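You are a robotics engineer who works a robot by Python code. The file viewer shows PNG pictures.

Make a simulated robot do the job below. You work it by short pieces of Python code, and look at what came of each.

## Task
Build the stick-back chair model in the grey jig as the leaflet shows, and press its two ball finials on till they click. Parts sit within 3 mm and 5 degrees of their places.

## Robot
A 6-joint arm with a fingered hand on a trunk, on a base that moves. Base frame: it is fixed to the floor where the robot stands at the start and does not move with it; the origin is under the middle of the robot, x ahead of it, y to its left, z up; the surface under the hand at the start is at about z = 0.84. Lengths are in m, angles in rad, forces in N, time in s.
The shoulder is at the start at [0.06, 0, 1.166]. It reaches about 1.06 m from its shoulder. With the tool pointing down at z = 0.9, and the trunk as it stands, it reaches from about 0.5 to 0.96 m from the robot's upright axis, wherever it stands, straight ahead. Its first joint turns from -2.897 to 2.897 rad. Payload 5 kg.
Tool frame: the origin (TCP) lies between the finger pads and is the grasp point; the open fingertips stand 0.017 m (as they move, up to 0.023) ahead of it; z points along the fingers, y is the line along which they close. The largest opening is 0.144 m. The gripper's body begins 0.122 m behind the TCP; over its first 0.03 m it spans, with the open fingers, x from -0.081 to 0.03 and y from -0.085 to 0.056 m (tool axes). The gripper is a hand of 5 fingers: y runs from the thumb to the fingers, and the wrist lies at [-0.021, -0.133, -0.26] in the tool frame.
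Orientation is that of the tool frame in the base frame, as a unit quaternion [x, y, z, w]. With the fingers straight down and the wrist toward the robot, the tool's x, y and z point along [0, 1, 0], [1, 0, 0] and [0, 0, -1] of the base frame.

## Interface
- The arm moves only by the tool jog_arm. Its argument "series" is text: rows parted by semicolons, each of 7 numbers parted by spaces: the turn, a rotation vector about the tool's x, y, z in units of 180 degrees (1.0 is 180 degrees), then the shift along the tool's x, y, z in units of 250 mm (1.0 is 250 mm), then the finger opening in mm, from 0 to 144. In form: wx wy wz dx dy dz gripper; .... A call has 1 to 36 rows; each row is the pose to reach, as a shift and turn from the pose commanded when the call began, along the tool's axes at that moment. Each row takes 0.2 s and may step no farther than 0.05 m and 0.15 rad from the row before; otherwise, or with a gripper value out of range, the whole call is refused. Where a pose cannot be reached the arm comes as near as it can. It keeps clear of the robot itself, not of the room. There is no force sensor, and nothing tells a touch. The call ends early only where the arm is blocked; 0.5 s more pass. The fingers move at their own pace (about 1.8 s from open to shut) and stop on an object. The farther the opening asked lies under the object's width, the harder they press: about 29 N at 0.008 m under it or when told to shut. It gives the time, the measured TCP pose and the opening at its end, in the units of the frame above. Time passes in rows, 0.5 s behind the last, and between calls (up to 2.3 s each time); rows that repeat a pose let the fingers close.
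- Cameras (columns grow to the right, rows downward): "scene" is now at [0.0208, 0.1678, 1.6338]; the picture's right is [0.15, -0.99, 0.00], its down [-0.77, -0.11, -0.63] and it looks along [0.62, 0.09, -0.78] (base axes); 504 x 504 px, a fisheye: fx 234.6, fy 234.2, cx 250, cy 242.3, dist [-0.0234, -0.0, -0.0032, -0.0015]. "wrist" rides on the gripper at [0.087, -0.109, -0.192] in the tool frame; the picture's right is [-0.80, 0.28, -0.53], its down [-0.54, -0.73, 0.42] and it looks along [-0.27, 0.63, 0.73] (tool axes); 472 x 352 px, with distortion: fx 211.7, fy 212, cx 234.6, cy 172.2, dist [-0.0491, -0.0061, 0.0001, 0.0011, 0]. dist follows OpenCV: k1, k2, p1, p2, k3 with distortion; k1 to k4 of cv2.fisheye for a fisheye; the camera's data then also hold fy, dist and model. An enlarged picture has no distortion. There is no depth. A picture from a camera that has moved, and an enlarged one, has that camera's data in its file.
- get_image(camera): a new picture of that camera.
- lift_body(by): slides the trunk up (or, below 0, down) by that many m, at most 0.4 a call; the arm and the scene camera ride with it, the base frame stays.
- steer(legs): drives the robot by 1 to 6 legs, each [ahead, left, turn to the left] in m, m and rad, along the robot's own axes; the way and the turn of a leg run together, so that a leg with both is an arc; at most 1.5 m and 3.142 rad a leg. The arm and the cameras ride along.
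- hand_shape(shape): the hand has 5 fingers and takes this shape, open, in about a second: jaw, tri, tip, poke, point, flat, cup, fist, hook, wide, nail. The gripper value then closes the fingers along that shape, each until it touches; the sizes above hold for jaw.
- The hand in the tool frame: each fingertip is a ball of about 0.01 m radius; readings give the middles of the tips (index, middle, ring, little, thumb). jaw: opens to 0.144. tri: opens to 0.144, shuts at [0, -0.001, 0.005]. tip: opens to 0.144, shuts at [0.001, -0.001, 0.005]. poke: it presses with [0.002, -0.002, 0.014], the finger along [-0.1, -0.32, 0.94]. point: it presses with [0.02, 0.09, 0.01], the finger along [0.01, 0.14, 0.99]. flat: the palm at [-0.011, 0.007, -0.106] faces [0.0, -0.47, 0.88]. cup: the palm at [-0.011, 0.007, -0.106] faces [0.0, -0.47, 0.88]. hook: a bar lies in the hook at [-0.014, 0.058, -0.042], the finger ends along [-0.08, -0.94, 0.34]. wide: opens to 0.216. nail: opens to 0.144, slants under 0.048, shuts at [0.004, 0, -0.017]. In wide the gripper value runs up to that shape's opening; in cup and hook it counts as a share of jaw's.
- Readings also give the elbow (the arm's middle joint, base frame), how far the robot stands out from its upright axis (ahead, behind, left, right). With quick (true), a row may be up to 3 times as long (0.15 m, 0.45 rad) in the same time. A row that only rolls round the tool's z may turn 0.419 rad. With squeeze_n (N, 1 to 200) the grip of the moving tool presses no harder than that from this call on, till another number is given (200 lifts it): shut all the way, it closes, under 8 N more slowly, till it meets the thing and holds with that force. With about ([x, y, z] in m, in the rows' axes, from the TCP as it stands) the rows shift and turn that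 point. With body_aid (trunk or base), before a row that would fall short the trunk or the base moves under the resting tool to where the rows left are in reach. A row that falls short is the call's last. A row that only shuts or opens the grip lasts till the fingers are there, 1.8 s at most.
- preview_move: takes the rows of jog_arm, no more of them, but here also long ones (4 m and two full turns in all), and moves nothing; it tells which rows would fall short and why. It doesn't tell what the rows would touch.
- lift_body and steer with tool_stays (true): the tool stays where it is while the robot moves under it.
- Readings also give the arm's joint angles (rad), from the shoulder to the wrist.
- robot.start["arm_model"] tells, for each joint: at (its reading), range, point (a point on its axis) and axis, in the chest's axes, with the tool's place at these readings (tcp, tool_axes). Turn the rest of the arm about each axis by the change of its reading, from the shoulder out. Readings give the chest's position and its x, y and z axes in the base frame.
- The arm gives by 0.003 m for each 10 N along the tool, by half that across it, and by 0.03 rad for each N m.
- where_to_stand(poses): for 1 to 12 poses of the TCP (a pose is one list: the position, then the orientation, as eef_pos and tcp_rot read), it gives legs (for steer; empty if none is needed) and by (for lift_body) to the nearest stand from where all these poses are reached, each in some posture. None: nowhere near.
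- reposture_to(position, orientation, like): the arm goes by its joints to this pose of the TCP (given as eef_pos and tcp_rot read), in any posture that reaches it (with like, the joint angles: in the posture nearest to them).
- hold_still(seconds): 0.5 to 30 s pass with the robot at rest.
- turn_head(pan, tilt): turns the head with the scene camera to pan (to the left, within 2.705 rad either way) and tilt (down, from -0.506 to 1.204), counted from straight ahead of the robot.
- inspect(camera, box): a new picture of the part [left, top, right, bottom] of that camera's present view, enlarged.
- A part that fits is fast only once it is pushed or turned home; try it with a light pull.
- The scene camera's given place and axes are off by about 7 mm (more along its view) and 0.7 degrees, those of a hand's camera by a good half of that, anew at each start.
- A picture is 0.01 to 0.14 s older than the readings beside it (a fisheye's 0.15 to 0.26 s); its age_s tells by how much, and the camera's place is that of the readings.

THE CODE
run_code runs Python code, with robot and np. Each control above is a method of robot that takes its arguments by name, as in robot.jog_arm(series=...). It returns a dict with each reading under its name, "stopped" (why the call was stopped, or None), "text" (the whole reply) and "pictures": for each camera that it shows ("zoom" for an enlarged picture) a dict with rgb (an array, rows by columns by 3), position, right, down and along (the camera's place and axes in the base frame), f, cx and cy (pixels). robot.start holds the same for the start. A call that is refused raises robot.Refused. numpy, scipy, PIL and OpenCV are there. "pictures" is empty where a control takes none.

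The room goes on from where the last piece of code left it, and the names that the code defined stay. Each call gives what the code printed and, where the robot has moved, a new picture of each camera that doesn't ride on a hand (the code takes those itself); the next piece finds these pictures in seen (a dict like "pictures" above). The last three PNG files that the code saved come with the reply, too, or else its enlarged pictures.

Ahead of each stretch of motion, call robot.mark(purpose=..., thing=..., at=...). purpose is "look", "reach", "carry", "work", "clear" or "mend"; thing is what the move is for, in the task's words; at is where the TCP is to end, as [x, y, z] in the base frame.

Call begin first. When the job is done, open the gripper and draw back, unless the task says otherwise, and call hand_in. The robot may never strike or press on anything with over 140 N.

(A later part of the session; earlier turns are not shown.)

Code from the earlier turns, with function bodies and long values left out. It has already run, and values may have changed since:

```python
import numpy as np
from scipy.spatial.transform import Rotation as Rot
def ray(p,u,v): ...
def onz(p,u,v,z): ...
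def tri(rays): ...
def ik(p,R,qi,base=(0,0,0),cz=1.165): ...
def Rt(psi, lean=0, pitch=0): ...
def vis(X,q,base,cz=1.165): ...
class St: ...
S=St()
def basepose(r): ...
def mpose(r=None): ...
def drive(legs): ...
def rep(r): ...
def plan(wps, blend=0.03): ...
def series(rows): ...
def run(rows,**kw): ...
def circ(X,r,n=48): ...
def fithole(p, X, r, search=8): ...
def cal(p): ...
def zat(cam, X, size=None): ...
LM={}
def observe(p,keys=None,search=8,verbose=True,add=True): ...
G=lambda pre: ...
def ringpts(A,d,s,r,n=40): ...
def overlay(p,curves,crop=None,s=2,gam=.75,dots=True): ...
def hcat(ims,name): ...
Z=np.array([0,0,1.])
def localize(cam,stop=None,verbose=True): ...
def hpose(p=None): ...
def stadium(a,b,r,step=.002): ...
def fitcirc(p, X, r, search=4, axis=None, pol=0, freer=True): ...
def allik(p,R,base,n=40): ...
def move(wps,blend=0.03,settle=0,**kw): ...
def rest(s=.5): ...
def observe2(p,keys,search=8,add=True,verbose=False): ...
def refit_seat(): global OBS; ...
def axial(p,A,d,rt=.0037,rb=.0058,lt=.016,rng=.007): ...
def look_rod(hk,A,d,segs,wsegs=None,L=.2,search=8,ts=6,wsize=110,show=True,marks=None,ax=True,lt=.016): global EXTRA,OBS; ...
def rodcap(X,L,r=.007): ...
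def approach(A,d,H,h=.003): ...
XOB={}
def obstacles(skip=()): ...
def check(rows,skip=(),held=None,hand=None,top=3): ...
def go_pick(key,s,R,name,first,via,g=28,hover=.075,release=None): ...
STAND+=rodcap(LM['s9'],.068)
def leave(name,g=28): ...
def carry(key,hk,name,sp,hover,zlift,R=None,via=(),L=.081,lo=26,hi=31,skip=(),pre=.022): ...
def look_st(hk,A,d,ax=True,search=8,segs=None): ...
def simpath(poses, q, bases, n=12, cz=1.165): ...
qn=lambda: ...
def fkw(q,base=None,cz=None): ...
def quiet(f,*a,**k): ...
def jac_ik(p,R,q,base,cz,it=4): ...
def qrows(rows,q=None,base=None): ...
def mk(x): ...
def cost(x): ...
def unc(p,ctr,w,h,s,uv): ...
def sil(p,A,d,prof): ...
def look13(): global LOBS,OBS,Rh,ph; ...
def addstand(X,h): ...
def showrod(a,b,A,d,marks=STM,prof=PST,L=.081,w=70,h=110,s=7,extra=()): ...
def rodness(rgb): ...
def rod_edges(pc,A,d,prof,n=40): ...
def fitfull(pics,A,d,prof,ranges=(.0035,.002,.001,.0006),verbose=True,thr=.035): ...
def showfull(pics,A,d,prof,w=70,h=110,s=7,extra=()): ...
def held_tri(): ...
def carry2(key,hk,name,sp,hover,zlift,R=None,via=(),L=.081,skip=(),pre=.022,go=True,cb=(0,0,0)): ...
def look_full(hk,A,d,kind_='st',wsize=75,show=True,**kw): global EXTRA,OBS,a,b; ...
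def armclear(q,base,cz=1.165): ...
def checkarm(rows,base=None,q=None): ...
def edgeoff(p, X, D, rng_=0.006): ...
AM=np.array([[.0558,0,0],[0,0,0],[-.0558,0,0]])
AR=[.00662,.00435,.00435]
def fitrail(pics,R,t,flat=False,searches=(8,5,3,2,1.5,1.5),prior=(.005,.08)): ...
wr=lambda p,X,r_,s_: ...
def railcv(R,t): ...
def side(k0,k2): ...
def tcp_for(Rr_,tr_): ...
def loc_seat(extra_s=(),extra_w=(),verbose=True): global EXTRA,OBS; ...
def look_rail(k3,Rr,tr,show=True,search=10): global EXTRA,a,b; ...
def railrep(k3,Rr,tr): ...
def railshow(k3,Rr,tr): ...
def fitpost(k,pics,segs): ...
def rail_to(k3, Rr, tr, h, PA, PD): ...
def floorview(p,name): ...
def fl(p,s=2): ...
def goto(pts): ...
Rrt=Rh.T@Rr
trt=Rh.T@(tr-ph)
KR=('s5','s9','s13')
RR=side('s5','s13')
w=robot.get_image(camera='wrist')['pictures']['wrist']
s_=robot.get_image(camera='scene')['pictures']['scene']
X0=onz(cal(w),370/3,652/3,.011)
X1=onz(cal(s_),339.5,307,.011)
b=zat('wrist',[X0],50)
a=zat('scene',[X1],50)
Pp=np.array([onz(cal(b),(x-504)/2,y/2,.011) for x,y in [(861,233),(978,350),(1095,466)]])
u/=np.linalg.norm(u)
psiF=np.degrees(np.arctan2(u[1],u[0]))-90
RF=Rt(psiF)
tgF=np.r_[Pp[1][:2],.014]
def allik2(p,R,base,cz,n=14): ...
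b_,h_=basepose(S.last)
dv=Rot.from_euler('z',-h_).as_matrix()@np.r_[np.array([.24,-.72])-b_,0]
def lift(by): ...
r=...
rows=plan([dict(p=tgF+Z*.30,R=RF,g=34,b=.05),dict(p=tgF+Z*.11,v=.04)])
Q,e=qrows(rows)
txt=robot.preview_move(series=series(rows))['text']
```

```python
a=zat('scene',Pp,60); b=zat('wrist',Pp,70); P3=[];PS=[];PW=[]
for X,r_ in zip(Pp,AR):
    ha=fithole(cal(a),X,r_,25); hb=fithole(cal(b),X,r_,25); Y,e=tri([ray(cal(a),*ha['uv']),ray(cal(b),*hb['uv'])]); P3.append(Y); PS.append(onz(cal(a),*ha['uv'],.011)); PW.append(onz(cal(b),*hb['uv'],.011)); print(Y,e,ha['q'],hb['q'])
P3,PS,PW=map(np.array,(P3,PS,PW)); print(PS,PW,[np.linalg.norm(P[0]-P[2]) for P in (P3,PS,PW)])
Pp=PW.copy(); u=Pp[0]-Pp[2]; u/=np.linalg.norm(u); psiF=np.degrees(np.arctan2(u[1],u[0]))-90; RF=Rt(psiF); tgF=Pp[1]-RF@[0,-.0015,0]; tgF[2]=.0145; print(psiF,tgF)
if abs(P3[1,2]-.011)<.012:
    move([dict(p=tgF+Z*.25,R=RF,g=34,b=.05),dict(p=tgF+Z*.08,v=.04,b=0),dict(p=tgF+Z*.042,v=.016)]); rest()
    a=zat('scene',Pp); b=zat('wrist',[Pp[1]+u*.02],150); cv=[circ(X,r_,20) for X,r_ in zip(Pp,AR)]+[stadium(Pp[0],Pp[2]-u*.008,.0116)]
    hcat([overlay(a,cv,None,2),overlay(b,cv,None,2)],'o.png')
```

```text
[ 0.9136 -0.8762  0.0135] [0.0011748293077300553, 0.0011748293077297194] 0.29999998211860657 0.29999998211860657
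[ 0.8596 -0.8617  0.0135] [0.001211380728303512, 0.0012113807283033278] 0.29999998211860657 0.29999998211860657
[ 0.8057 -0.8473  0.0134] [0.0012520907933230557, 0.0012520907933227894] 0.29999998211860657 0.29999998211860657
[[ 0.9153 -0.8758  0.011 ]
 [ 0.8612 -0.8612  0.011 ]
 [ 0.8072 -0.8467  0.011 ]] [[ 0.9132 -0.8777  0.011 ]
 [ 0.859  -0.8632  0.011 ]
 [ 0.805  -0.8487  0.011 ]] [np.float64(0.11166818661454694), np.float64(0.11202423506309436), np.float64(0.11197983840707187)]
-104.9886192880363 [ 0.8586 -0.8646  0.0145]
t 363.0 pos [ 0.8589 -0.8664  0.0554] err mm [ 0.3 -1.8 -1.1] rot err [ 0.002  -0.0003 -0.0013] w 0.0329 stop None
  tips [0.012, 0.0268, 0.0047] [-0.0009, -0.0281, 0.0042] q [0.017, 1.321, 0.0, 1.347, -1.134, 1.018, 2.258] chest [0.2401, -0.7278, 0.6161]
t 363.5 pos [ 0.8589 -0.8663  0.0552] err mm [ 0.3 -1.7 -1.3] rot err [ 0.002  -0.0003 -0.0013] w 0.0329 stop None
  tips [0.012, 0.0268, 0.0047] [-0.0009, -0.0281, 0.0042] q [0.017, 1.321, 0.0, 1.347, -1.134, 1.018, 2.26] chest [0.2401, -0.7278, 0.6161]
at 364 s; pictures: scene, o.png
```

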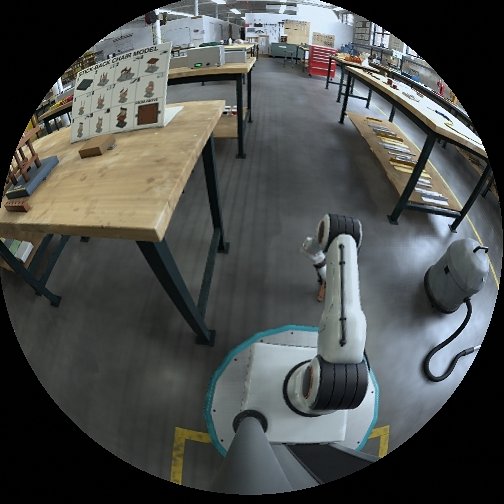

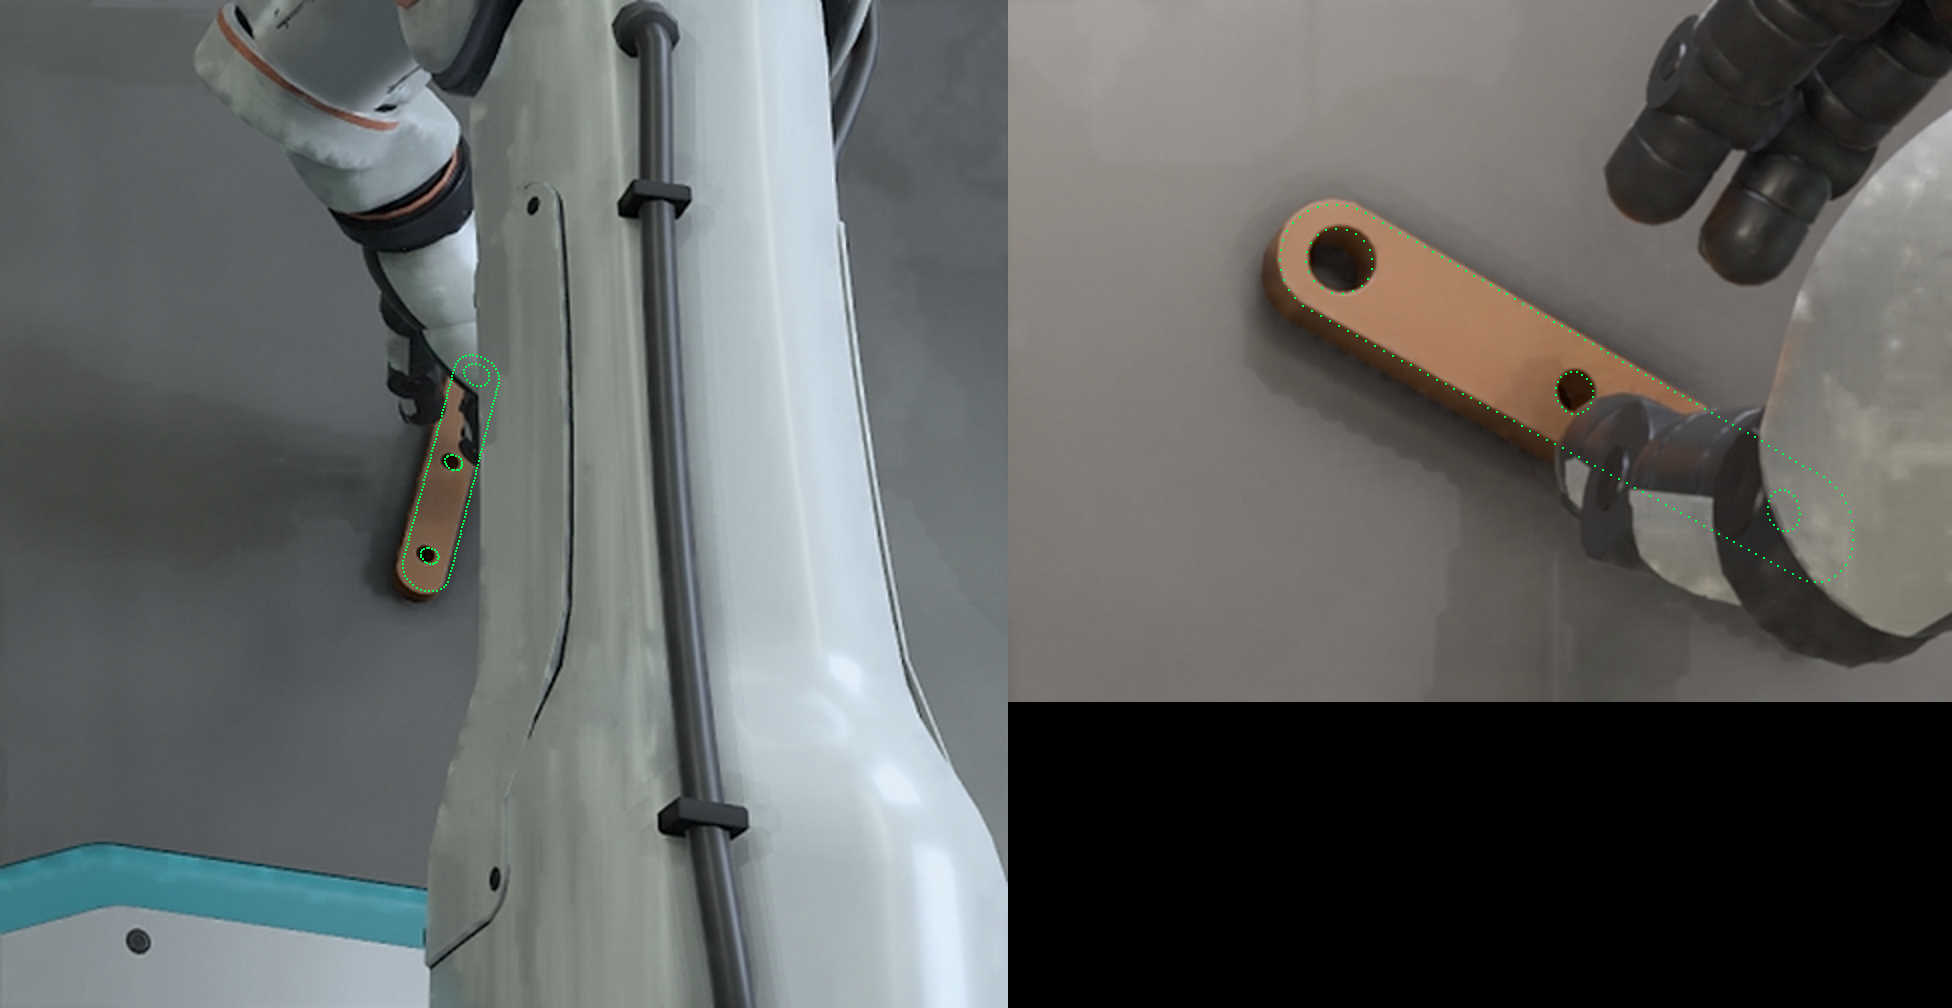

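```python
def railz(b,P,srch=6):
    h0=fitcirc(b,P[0],AR[0],srch,None,1); h1=fitcirc(b,P[1],AR[1],srch,None,1); pc=cal(b); z0=P[1][2]
    A0,A1=onz(pc,*h0['uv'],z0),onz(pc,*h1['uv'],z0); k=.0558/np.linalg.norm(A0-A1); o=pc['position']; return o+(A0-o)*k,o+(A1-o)*k,h0,h1
ph,Rh=hpose()
for s_z in (150,110,90):
    b=zat('wrist',[Pp[1]+u*.028],s_z); A0,A1,h0,h1=railz(b,Pp); print(A0,A1,h0['D'],h1['D'],h0['inl'],h1['inl'],Rh.T@(A1-ph))
print(ph,Rot.from_matrix(Rh@RF.T).as_rotvec())
```

```text
[ 0.9129 -0.8781  0.0115] [ 0.859  -0.8636  0.0115] 13.39 8.79 1.0 0.77 [-0.0022 -0.0039  0.0418]
[ 0.9128 -0.8781  0.0116] [ 0.8589 -0.8635  0.0116] 13.53 8.94 0.98 0.83 [-0.0023 -0.0039  0.0417]
[ 0.9129 -0.878   0.0117] [ 0.859  -0.8635  0.0117] 13.6 9.0 0.96 0.88 [-0.0022 -0.004   0.0417]
[ 0.8601 -0.8678  0.0533] [-0.003   0.     -0.0034]
at 364 s; pictures: 949_zoom.png, 950_zoom.png, 951_zoom.png
```

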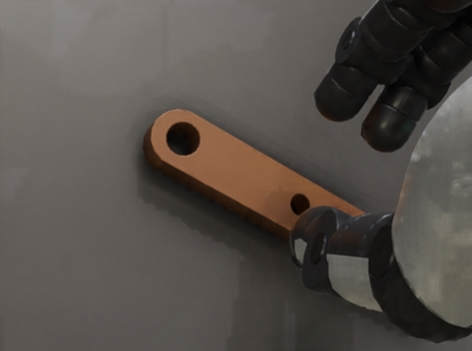

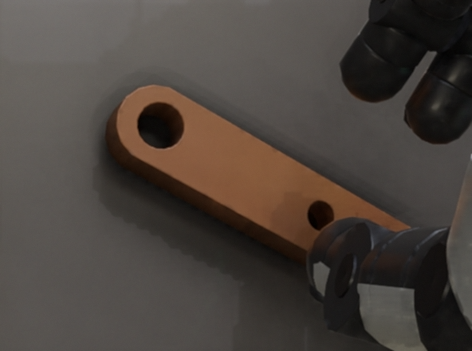

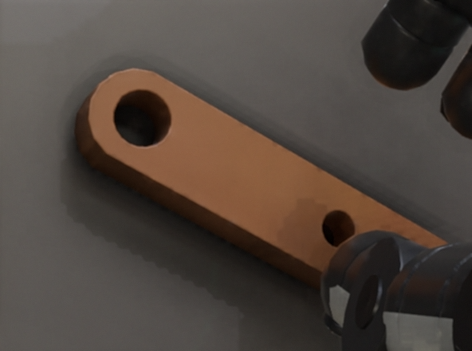

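```python
Pp=np.array([A0,A1,2*A1-A0]); e=(A1-RF@[0,-.0008,0]-ph)*[1,1,0]; p1=S.p+e-Z*(.0417-.0008); R1=Rt(psiF+.2,0,-1.3)
m0=mpose()[0]; c0=S.p.copy()
move([dict(p=p1+Z*.014,R=R1,g=31,v=.012,b=0),dict(p=p1+Z*.005,v=.005,b=0),dict(p=p1,v=.002)]); rest(); print('moved',(mpose()[0]-m0)*1000,'commanded',(S.p-c0)*1000,np.array(S.last['fingertips'])[[0,1,4]])
b=zat('wrist',[Pp[1]+u*.02],130); ph,Rh=hpose(); A0,A1,h0,h1=railz(b,Pp,8); print(A0,A1,h0['inl'],h1['inl'],Rh.T@(A1-ph))
a=zat('scene',[Pp[1]]); hcat([overlay(a,[],([Pp[1]],130,160),5,gam=.55),overlay(b,[],None,2,gam=.6)],'o.png')
```

```text
t 365.4 pos [ 0.8604 -0.862   0.0179] err mm [ 3.1 -0.9  2.3] rot err [ 0.0055 -0.0078 -0.0047] w 0.033 stop None
  tips [0.0124, 0.0262, 0.0051] [-0.0011, -0.0259, 0.0036] q [0.002, 1.433, 0.0, 1.241, -1.148, 1.035, 2.276] chest [0.2398, -0.7277, 0.6162]
t 365.9 pos [ 0.8604 -0.8621  0.0181] err mm [ 3.1 -1.   2.5] rot err [ 0.0075 -0.008  -0.0047] w 0.0323 stop None
  tips [0.0124, 0.0262, 0.0051] [-0.0011, -0.0259, 0.0036] q [0.003, 1.433, 0.0, 1.243, -1.148, 1.033, 2.276] chest [0.2398, -0.7278, 0.6162]
moved [  1.5   4.2 -37.1] commanded [ -1.297    3.5352 -40.9   ] [[ 0.0124  0.0262  0.0051]
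 [-0.0117  0.026   0.0063]
 [-0.0011 -0.0259  0.0036]]
[ 0.912  -0.879   0.0114] [ 0.8582 -0.8645  0.0114] 1.0 0.96 [-0.0024  0.0002  0.0045]
at 366 s; pictures: scene, o.png
```

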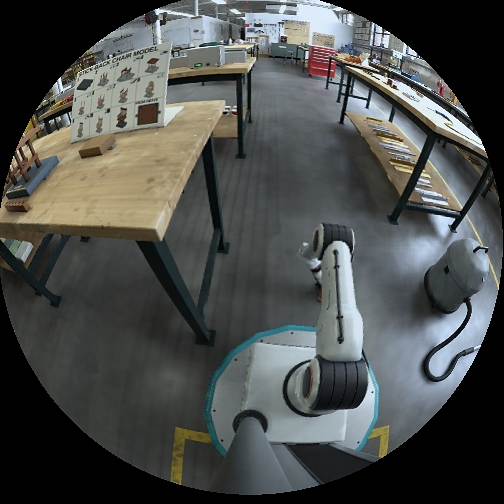

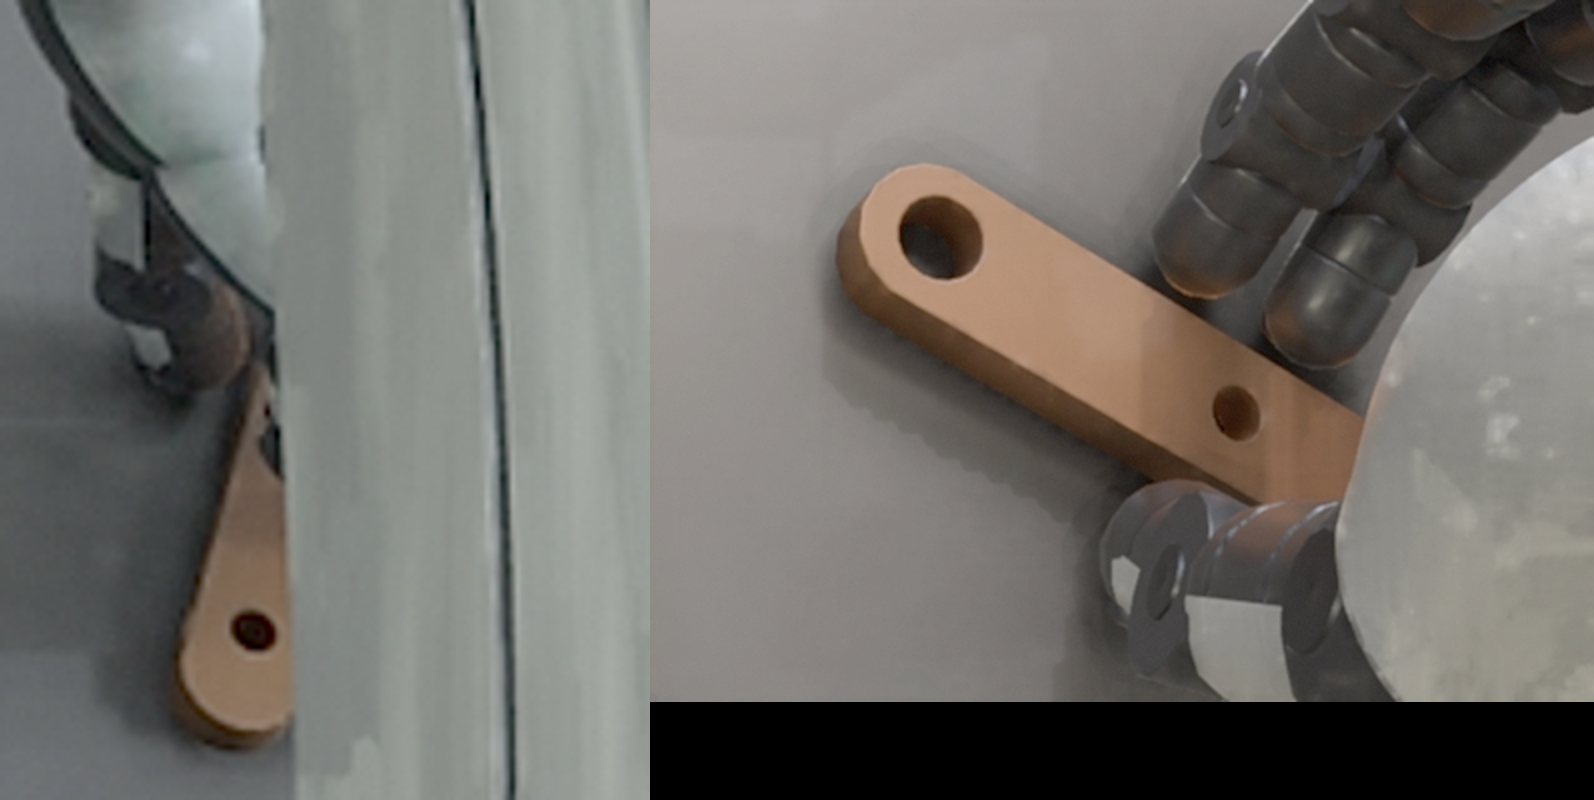

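```python
Pp=np.array([A0,A1,2*A1-A0])
def inhand(b=None,srch=6):
    global Rrt,trt
    ph,Rh=mpose(); b=zat('wrist',[ph+Rh@(trt+Rrt@[.026,0,0])],100); ph,Rh=hpose(); X=ph+(AM@Rrt.T+trt)@Rh.T; out=[]
    for i in (0,1):
        h=fitcirc(b,X[i],AR[i],srch,(Rh@Rrt)[:,2],1); o,d_=ray(cal(b),*h['uv']); o=Rh.T@(o-ph); d_=Rh.T@d_; out.append(o+d_*(.0045-o[2])/d_[2])
    out=np.array(out); print('t',S.last['time'],'holes on tool plane mm',(out[:,:2]*1000).round(2).tolist(),'spacing',(np.linalg.norm(out[0]-out[1])*1000).round(2),'w',S.last['grip_width']); return b,out
ux=(A0-A1)/.0558; Rrt=Rh.T@np.c_[ux,np.cross(Z,ux),Z]; trt=Rh.T@(A1-ph)
p1=S.p+Z*.0022; r=run([(p1,S.R,S.g)]+[(p1,S.R,0)]*3,squeeze_n=5); t=np.array(r['fingertips']); dep=((t[0,1]+t[1,1])/2-t[4,1])*1000; print(t[[0,1,4]],dep)
b,o1=inhand(srch=14); ux=(o1[0]-o1[1]); ux/=np.linalg.norm(ux); trt=o1[1].copy(); Rrt=np.c_[ux,np.cross(-Z,ux),-Z]
if 36<dep<45:
    move([dict(p=S.p+Z*.01,v=.004,b=0),dict(p=S.p+Z*.024,v=.008)]); print(np.array(S.last['fingertips'])[[0,1,4]]); b,o2=inhand(srch=10)
    rest(2); b,o3=inhand(srch=10); hcat([overlay(b,[],None,2,gam=.6)],'o.png')
```

```text
t 368.0 pos [ 0.8597 -0.8606  0.0182] err mm [2.4 0.5 0.4] rot err [ 0.0021 -0.0032 -0.0027] w 0.0169 stop None
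  tips [0.0127, 0.0186, 0.0063] [0.0, -0.0229, 0.0056] q [0.0, 1.431, 0.0, 1.243, -1.152, 1.04, 2.278] chest [0.2399, -0.7278, 0.6161]
[[ 0.0127  0.0186  0.0063]
 [-0.0116  0.018   0.0058]
 [ 0.     -0.0229  0.0056]] 41.2
t 368.0 holes on tool plane mm [[53.99, -1.7], [-1.8, -2.76]] spacing 55.8 w 0.0169
t 369.5 pos [ 0.859  -0.8631  0.0407] err mm [ 1.7 -2.  -1.1] rot err [-0.0016 -0.0008 -0.0047] w 0.015 stop None
  tips [0.0123, 0.019, 0.0066] [0.0001, -0.0217, 0.0049] q [0.0, 1.368, 0.0, 1.304, -1.154, 1.045, 2.274] chest [0.2401, -0.7278, 0.6161]
[[ 0.0123  0.019   0.0066]
 [-0.0127  0.0181  0.0059]
 [ 0.0001 -0.0217  0.0049]]
t 369.5 holes on tool plane mm [[53.94, -0.46], [-1.5, -2.49]] spacing 55.48 w 0.015
t 371.5 pos [ 0.8591 -0.8631  0.0404] err mm [ 1.8 -2.  -1.4] rot err [-0.0016 -0.0008 -0.0047] w 0.0146 stop None
  tips [0.0123, 0.019, 0.0066] [0.0001, -0.0217, 0.0049] q [0.0, 1.37, 0.0, 1.302, -1.154, 1.045, 2.272] chest [0.2401, -0.7278, 0.6161]
t 371.5 holes on tool plane mm [[53.94, -0.39], [-1.49, -2.53]] spacing 55.47 w 0.0146
at 371 s; pictures: scene, o.png
```

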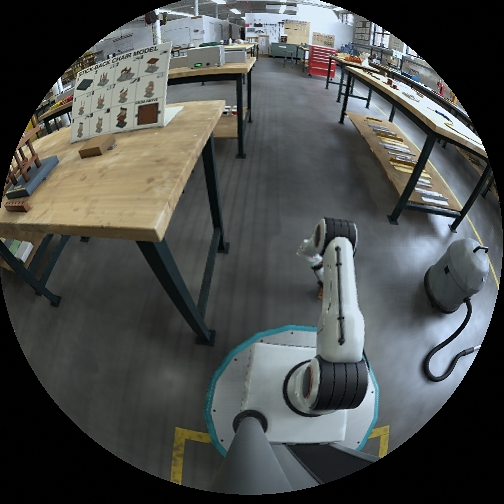

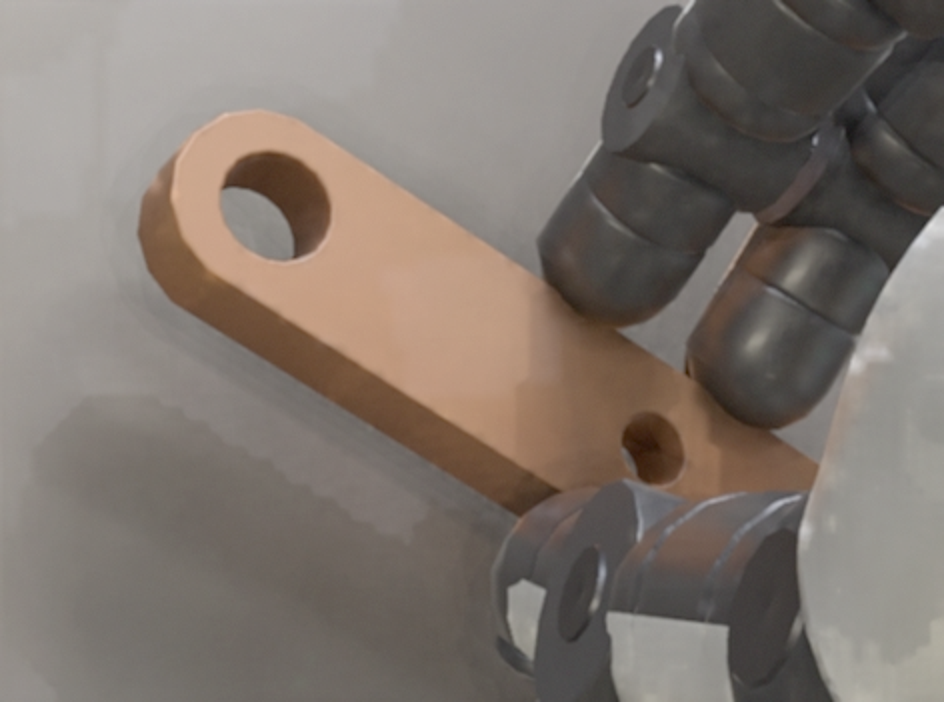

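```python
robot.mark(purpose='mend',thing='dropped second arm rail',at=list(LM['s9']+Z*.07))
r=lift(.4); b,o4=inhand(srch=10)
if np.abs(o4-o3).max()<.0006:
    r=lift(.15); b,o5=inhand(srch=10)
hcat([overlay(b,[],None,2,gam=.6)],'o.png')
```

```text
t 376.5 pos [ 0.8592 -0.8629  0.4399] err mm [ 1.9 -1.8 -1.3] rot err [-0.0014  0.0012 -0.0048] w 0.0152 stop None
  tips [0.0123, 0.019, 0.0066] [0.0001, -0.0217, 0.0049] q [0.0, 1.375, 0.0, 1.3, -1.154, 1.045, 2.276] chest [0.2413, -0.7283, 1.0155]
t 376.5 holes on tool plane mm [[54.02, -1.26], [-1.58, -2.67]] spacing 55.62 w 0.0152
at 376 s; pictures: scene, o.png
```

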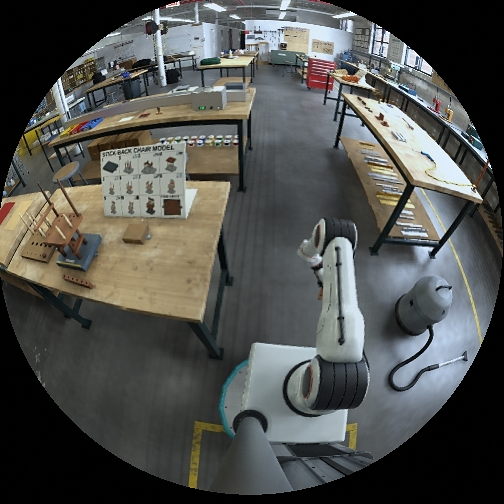

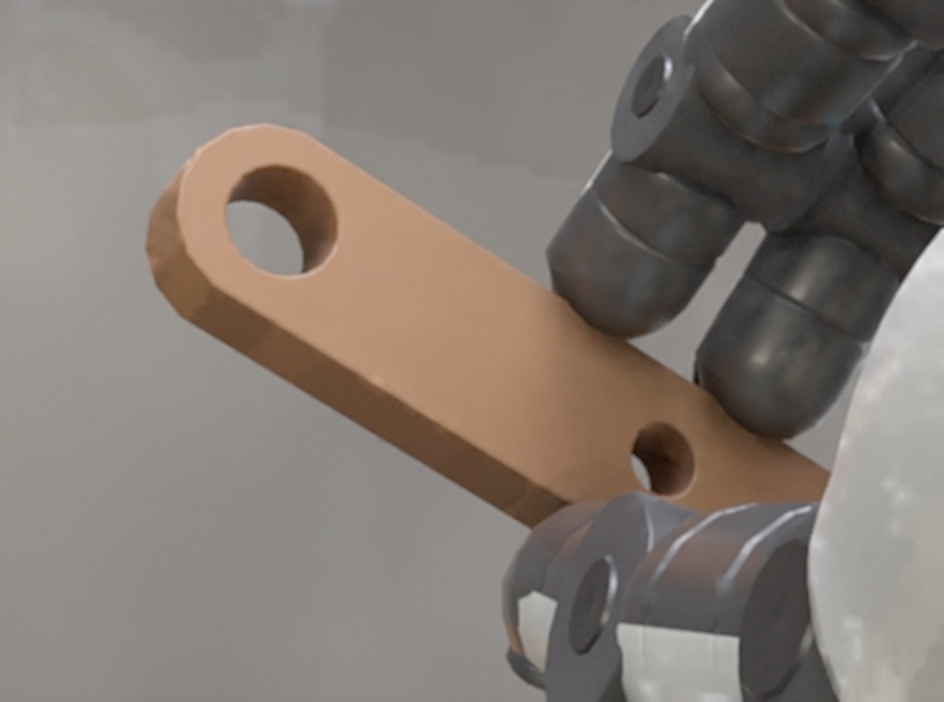

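```python
r=lift(.15); b,o5=inhand(srch=10)
tgR,RgR=tcp_for(RR,LM['s9']+Z*(.185+.011+.008)); BN=np.array([.02,.36])
for bn in [(-.02,.32),(.04,.38),(.10,.40),(.14,.36),(.10,.25),(.14,.2)]:
    base=(bn[0],bn[1],0); print(bn,[[(float(q[3].round(2)),[float(min(vis(X,q,base)[:5])) for X in (p_+RgR[:,0]*.056,p_,p_-RgR[:,0]*.056,LM['s3'])]) for q in allik(p_,RgR,base,8) if q[5]>0] for p_ in (tgR,tgR-Z*.135)])
```

```text
t 378.8 pos [ 0.8586 -0.861   0.5892] err mm [1.3 0.1 0.5] rot err [-0.0016 -0.0008 -0.0047] w 0.0152 stop None
  tips [0.0123, 0.019, 0.0066] [0.0001, -0.0217, 0.0049] q [0.0, 1.363, 0.0, 1.311, -1.154, 1.045, 2.274] chest [0.2406, -0.7277, 1.163]
t 378.8 holes on tool plane mm [[54.01, -1.24], [-1.58, -2.7]] spacing 55.61 w 0.0152
(-0.02, 0.32) [[(1.46, [-0.014, -0.018, -0.022, 0.02])], [(1.69, [-0.006, -0.014, -0.023, 0.013])]]
(0.04, 0.38) [[(1.65, [-0.006, -0.012, -0.017, 0.023])], [(1.87, [-0.001, -0.01, -0.021, 0.015])]]
(0.1, 0.4) [[(1.82, [-0.003, -0.009, -0.015, 0.029])], [(2.05, [0.004, -0.004, -0.016, 0.019])]]
(0.14, 0.36) [[(1.96, [-0.0, -0.006, -0.011, 0.036])], [(2.19, [0.002, 0.001, -0.001, 0.029])]]
(0.1, 0.25) [[(1.86, [-0.001, -0.002, -0.003, 0.04])], [(2.08, [0.001, 0.004, 0.006, 0.029])]]
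(0.14, 0.2) [[(1.95, [0.003, 0.001, 0.001, 0.04])], [(2.18, [-0.003, 0.001, 0.006, 0.024])]]
at 379 s; pictures: scene, 975_zoom.png
```

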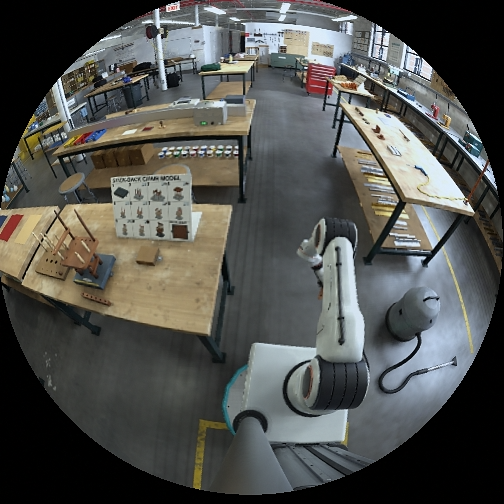

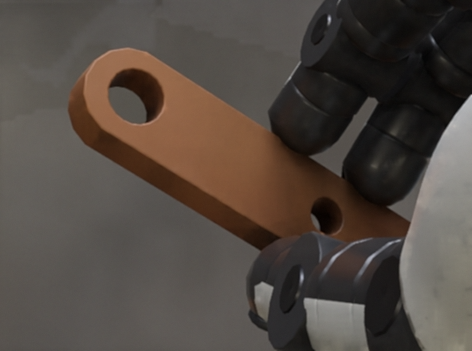

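```python
ux=(o5[0]-o5[1]); ux/=np.linalg.norm(ux); trt=o5[1].copy(); Rrt=np.c_[ux,np.cross(-Z,ux),-Z]
Rrt=Rrt@Rot.from_euler('x',0,degrees=True).as_matrix()
tgR,RgR=tcp_for(RR,LM['s9']+Z*(.185+.011+.008)); BN=np.array([.10,.25]); b_,h_=basepose(S.last)
RgR=Rt(np.degrees(np.arctan2(RgR[1,1],RgR[0,1])),0,-1.0)
pc_=tgR+np.r_[b_-BN,0]+[-.003,0,.04]
rows=plan([dict(p=pc_,R=RgR,v=.032)]); Q,e=qrows(rows); print(len(rows),e,np.abs(np.diff(Q,axis=0)).max(),Q[-1]); txt=robot.preview_move(series=series(rows))['text']; print(txt[:60])
if txt.startswith('every'):
    run(rows); b,o6=inhand(srch=10)
    if S.last['grip_width']>.012 and np.abs(o6[1]-o5[1]).max()<.0006:
        b_,h_=basepose(S.last); legs=[]
        for P in [(.09,-.42),tuple(BN)]:
            dv=Rot.from_euler('z',-h_).as_matrix()@np.r_[np.array(P)-b_,0]; legs.append([float(dv[0]),float(dv[1]),0]); b_=np.array(P)
        r=drive(legs); b,o7=inhand(srch=10)
    hcat([overlay(b,[],None,2,gam=.6)],'o.png')
```

```text
23 9.087761587329952e-11 0.08834888131737118 [-0.0952 -0.0917  0.      1.7827 -1.2211  1.7828  1.0926]
every row is in reach
fingertips at the last pose, as now be
t 384.3 pos [ 0.7508 -0.8204  1.2518] err mm [-0.7 -1.7  0.9] rot err [-0.0004 -0.0032 -0.0037] w 0.0152 stop None
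  tips [0.0123, 0.019, 0.0066] [0.0001, -0.0217, 0.0049] q [-0.091, -0.096, 0.0, 1.785, -1.22, 1.778, 1.096] chest [0.2394, -0.7278, 1.1628]
t 384.3 holes on tool plane mm [[54.24, -1.2], [-1.34, -2.62]] spacing 55.6 w 0.0152
t 389.9 pos [0.6047 0.161  1.2514] err mm [-1.2 -1.2  0.5] rot err [ 0.0035 -0.0009 -0.0049] w 0.0153 stop None
  tips [0.0125, 0.0184, 0.0047] [-0.0011, -0.0231, 0.0052] q [-0.089, -0.098, 0.0, 1.784, -1.216, 1.78, 1.091] chest [0.0928, 0.2473, 1.1621]
t 389.9 holes on tool plane mm [[53.74, -2.57], [-1.84, -2.78]] spacing 55.58 w 0.0153
at 390 s; pictures: scene, o.png
```

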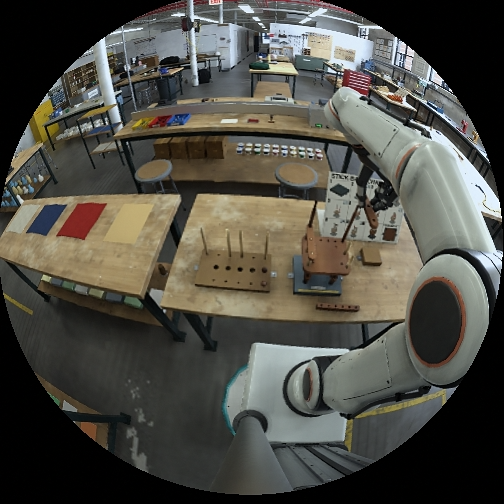

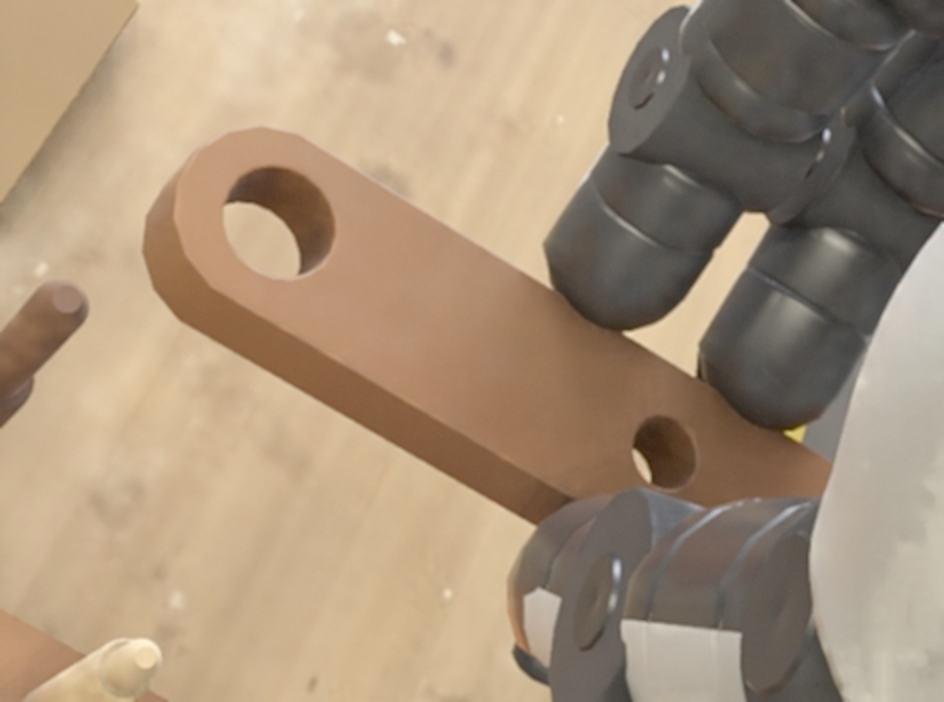

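```python
rest(); ux=(o7[0]-o7[1]); ux/=np.linalg.norm(ux); trt=o7[1].copy(); Rrt=np.c_[ux,np.cross(-Z,ux),-Z]
STAND.append(XOB['railL'])
EXTRA=list(STAND); a2=zat('scene',G('s')); observe(a2,['s2','s3','s4']+[k for k in LM if k[0]=='c'],search=16); localize('scene')
b3=zat('wrist',G('s'),190); observe(b3,['s1','s2','s3','s4'],search=9); localize('wrist')
ph,Rh=hpose(); HIDE0=False; Rr,tr=look_rail(KR,Rh@Rrt,ph+Rh@trt,search=8); railrep(KR,Rr,tr); ph,Rh=hpose(); railrep(KR,Rh@Rrt,ph+Rh@trt); railshow(KR,Rr,tr)
bp=zat('wrist',[LM['s5']+Z*.1],90); ap=zat('scene',[LM['s5']+Z*.08]); PA,PD=fitpost('s5',[ap,bp],[(.01,.14,.0058)])
```

```text
t 390.4 pos [0.6047 0.1614 1.2515] err mm [-1.2 -0.8  0.6] rot err [ 0.0035 -0.0008 -0.0028] w 0.0153 stop None
  tips [0.0125, 0.0184, 0.0047] [-0.0011, -0.0231, 0.0052] q [-0.089, -0.098, 0.0, 1.784, -1.216, 1.78, 1.091] chest [0.0928, 0.2476, 1.1621]
scene 390.4 s2(-1.6,-1.0;8.4) s3(-1.5,-1.0;8.4) s4(-1.6,-1.1;8.3)
 loc scene 3 0 [ 0.0004  0.0002 -0.     -0.0004  0.0007  0.0002] rms 0.04 max 0.07
wrist 390.4 
wrist no landmarks
 loc scene 12 0 [ 0.0004  0.0003 -0.0001 -0.0002  0.0007  0.0004] rms 0.12 max 0.36
 loc wrist 6 0 [-0.0003  0.0025  0.0001 -0.0025 -0.0002 -0.0002] rms 0.12 max 0.29
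holes [('s', 1), ('s', 2), ('w', 0), ('w', 1)] res px [ 0.74 -0.18  0.33  0.   -0.   -0.19 -0.36  0.63]
hole - seat hole mm [[-12.0, 2.8, 241.5], [-11.9, 1.9, 241.8], [-11.7, 0.9, 242.1]] normal deg [0.27 1.07]
hole - seat hole mm [[-11.6, 3.6, 243.0], [-11.5, 2.2, 242.7], [-11.3, 0.7, 242.4]] normal deg [-0.31  0.93]
rod [0.6676 0.1658 1.0024] tilt deg [0.02 0.07] res mm [-0.  0. -0. -0.] [s dD-0.0 in0.95 off-0.0,0.2] [w dD+0.1 in0.96 off-0.3,-0.3]
post foot/shoulder off mm [-0.11  0.01  0.  ] [ -0.06   0.19 149.  ]
at 390 s; pictures: scene, o.png
```

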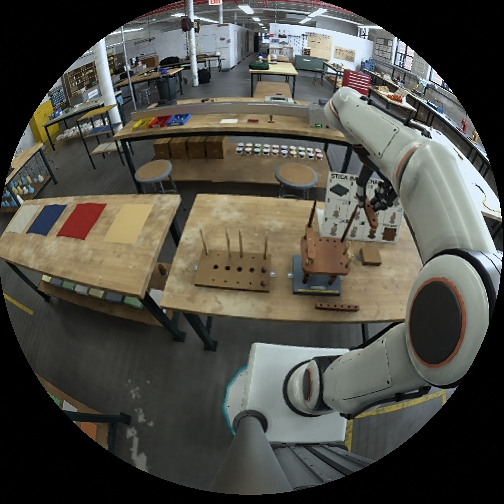

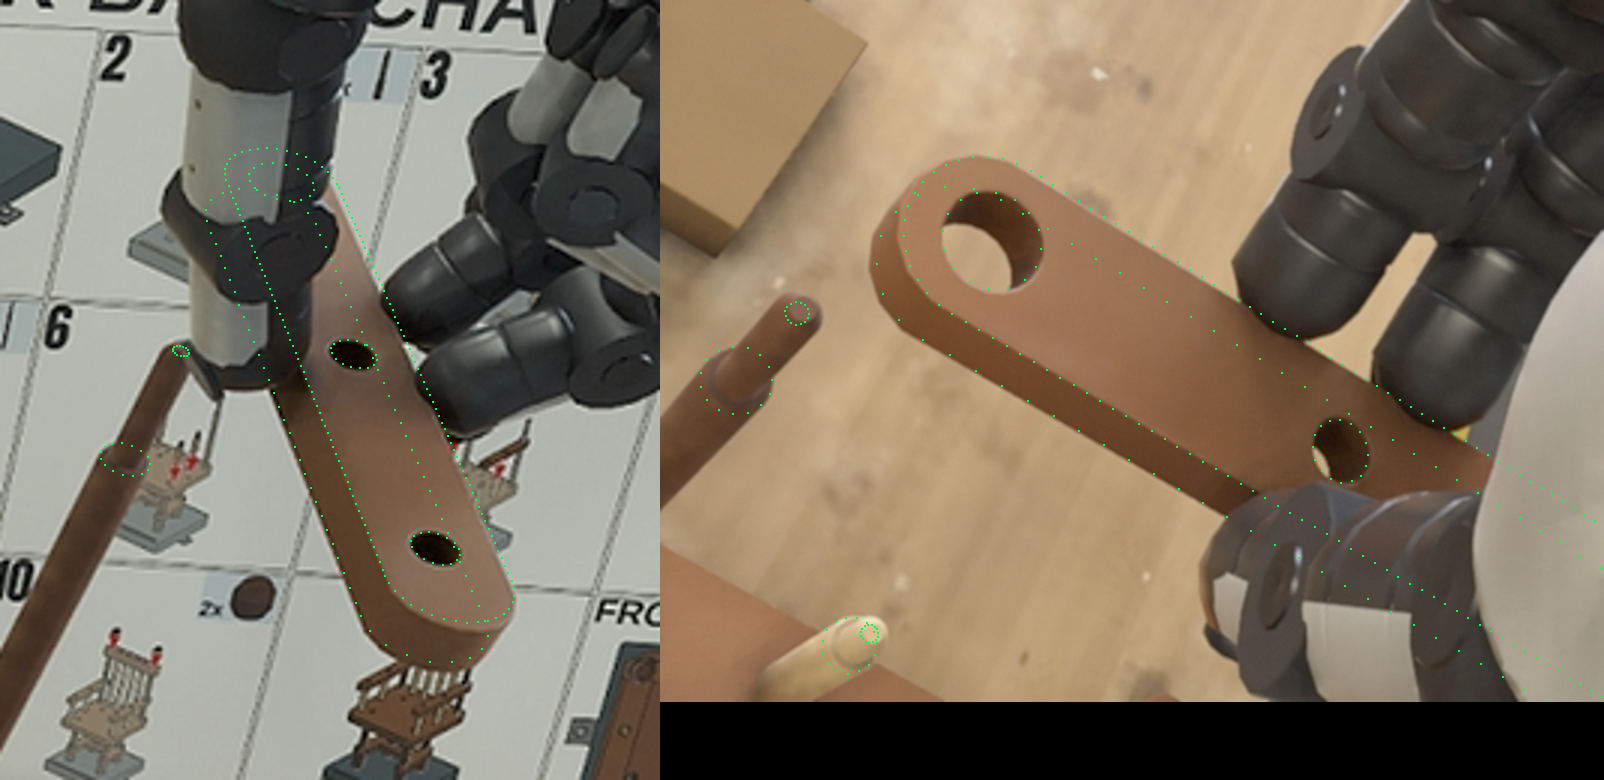

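```python
ph,Rh=hpose(); Rrt=Rh.T@Rr; trt=Rh.T@(tr-ph)
robot.mark(purpose='carry',thing='second arm rail',at=list(LM['s9']+Z*.07))
p1,R1=rail_to(KR,Rr,tr,.1635,PA,PD); print((p1-S.p)*1000)
move([dict(p=p1+Z*.05,R=R1,v=.012,b=.008),dict(p=p1,v=.008)]); rest()
ph,Rh=mpose(); Rr,tr=look_rail(KR,Rh@Rrt,ph+Rh@trt,search=7); railrep(KR,Rr,tr); ph,Rh=hpose(); railrep(KR,Rh@Rrt,ph+Rh@trt); Xn=AM@Rr.T+tr
bz=zat('wrist',[Xn[0]],60); hcat([overlay(bz,[circ(Xn[0],AR[0],40),circ(Xn[0]-Z*.011,AR[0],40),ringpts(PA,PD,.149,.0058,40),ringpts(PA,PD,.1853,.0019,20)],None,2,gam=.5)],'p.png'); railshow(KR,Rr,tr)
```

```text
[ 11.7895  -1.9087 -78.3249]
t 392.9 pos [0.6163 0.1597 1.172 ] err mm [-1.4 -0.6 -0.6] rot err [-0.0009 -0.0067 -0.0059] w 0.0153 stop None
  tips [0.0125, 0.0184, 0.0047] [-0.0008, -0.0217, 0.0049] q [-0.075, -0.038, 0.0, 1.911, -1.134, 1.576, 1.297] chest [0.0929, 0.2476, 1.1621]
t 393.4 pos [0.6163 0.1597 1.1721] err mm [-1.4 -0.6 -0.5] rot err [-0.0009 -0.0067 -0.0039] w 0.0153 stop None
  tips [0.0125, 0.0184, 0.0047] [-0.0008, -0.0217, 0.0049] q [-0.075, -0.038, 0.0, 1.911, -1.134, 1.576, 1.297] chest [0.0929, 0.2476, 1.1621]
 loc scene 14 0 [ 0.0006 -0.      0.0003 -0.0003  0.0005  0.0008] rms 0.09 max 0.21
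 loc wrist 8 0 [ 0.0001  0.0019 -0.0005 -0.002   0.0002  0.0004] rms 0.11 max 0.19
holes [('s', 1), ('s', 2), ('w', 0)] res px [ 0.11 -0.02 -0.05  0.01 -0.01  0.02]
hole - seat hole mm [[0.7, 0.6, 162.5], [0.7, 0.9, 162.7], [0.7, 1.2, 162.9]] normal deg [0.2  0.15]
hole - seat hole mm [[0.4, 1.2, 162.7], [0.5, 1.0, 162.7], [0.6, 0.8, 162.7]] normal deg [0.01 0.29]
at 393 s; pictures: scene, p.png, o.png
```

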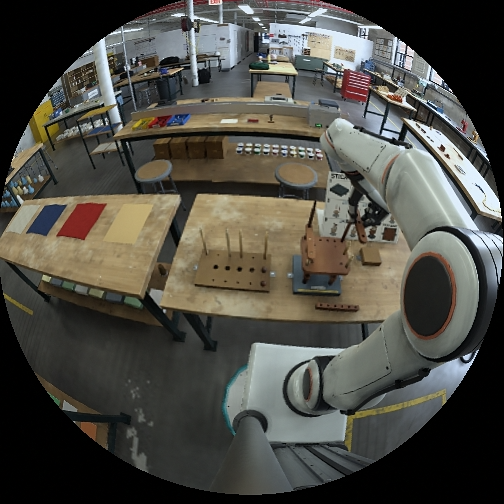

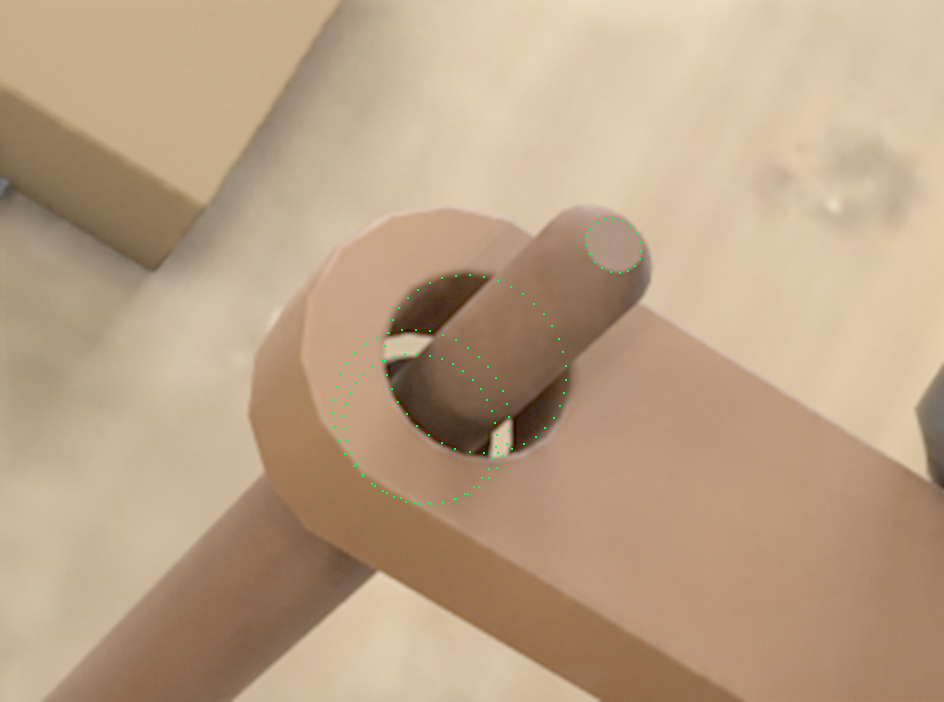

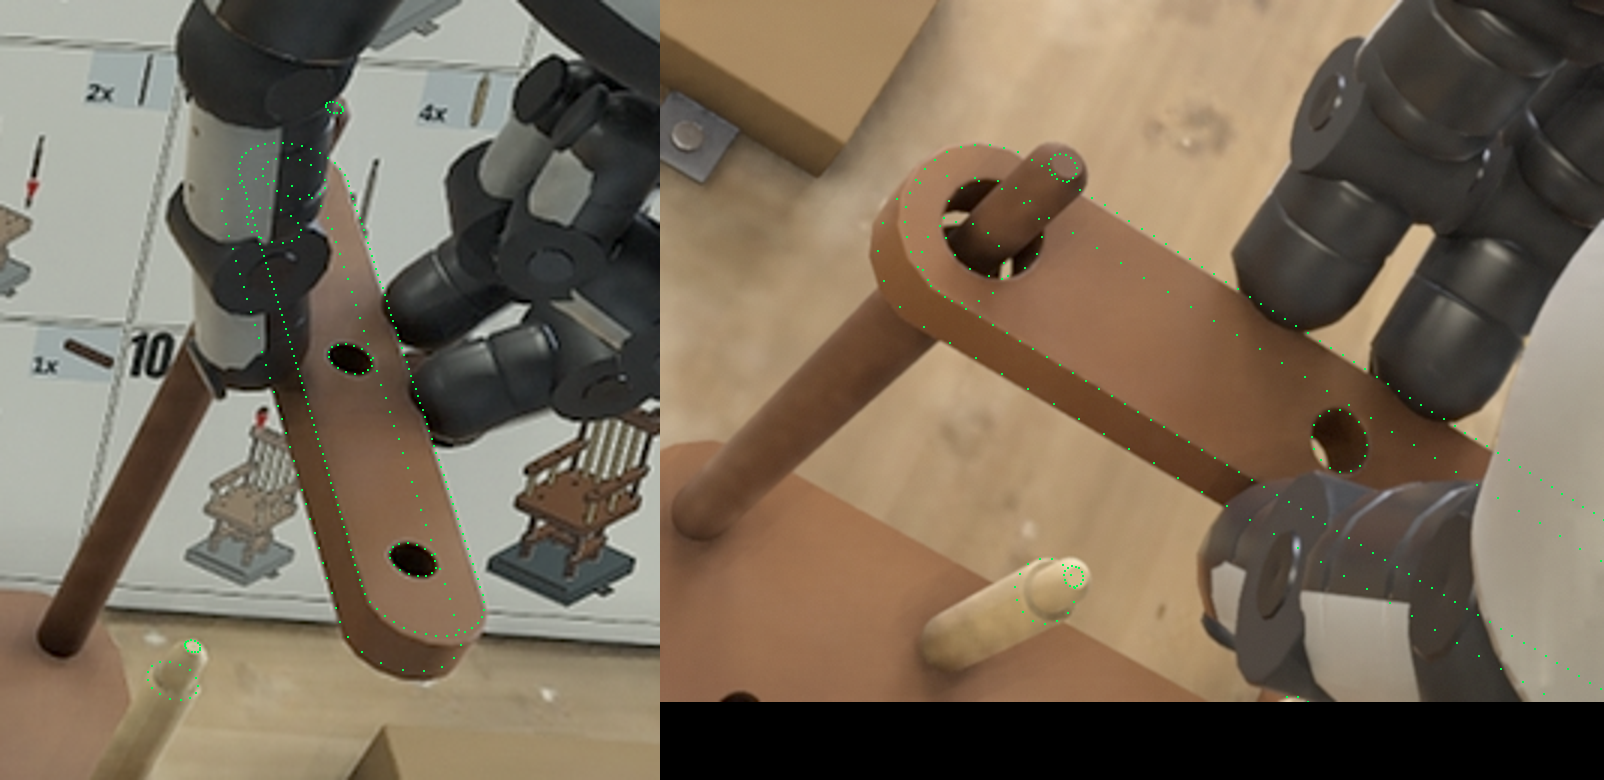

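```python
Rrt=Rh.T@Rr; trt=Rh.T@(tr-ph); p1=S.p+[-.0004,-.0005,0]; check([(p1-Z*.097,S.R,0)],skip=('stRM','stRF'))
move([dict(p=p1-Z*.001,v=.002,b=0),dict(p=p1-Z*.008,v=.003)]); rest()
ph,Rh=mpose(); Rr,tr=look_rail(KR,Rh@Rrt,ph+Rh@trt,search=6); railrep(KR,Rr,tr); ph,Rh=hpose(); railrep(KR,Rh@Rrt,ph+Rh@trt); Xn=AM@Rr.T+tr
bz=zat('wrist',[Xn[0]],60); hcat([overlay(bz,[circ(Xn[0],AR[0],40),ringpts(PA,PD,.149,.0058,40),ringpts(PA,PD,.1853,.0019,20)],None,2,gam=.5)],'p.png')
```

```text
clearance mm (row,part): [('postR', 28, 0, 3), ('postRt', 29, 0, 19), ('seat', 57, 0, 0)] rows 1
t 394.2 pos [0.6163 0.1584 1.1662] err mm [-1.  -1.4  1.6] rot err [-0.0009 -0.0067 -0.0059] w 0.0153 stop None
  tips [0.0125, 0.0184, 0.0047] [-0.0008, -0.0217, 0.0049] q [-0.072, -0.035, 0.0, 1.925, -1.129, 1.557, 1.314] chest [0.0929, 0.2476, 1.1621]
t 394.7 pos [0.6163 0.1585 1.1665] err mm [-1.  -1.3  1.9] rot err [-0.0009 -0.0067 -0.0039] w 0.0153 stop None
  tips [0.0125, 0.0184, 0.0047] [-0.0008, -0.0217, 0.0049] q [-0.072, -0.035, 0.0, 1.925, -1.131, 1.557, 1.314] chest [0.0929, 0.2476, 1.1621]
 loc scene 14 0 [ 0.0006  0.      0.0001 -0.0004  0.0005  0.0008] rms 0.11 max 0.22
 loc wrist 8 0 [ 0.0002  0.0013 -0.0006 -0.0013 -0.0002 -0.0003] rms 0.1 max 0.18
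holes [('s', 1), ('s', 2), ('w', 0)] res px [ 0.27 -0.06 -0.13  0.03 -0.03  0.05]
hole - seat hole mm [[0.4, -0.5, 155.8], [0.4, -0.2, 156.0], [0.4, 0.3, 156.2]] normal deg [0.2  0.01]
hole - seat hole mm [[0.3, -0.7, 155.4], [0.3, -0.4, 155.5], [0.4, -0.1, 155.6]] normal deg [0.12 0.07]
at 395 s; pictures: scene, p.png
```

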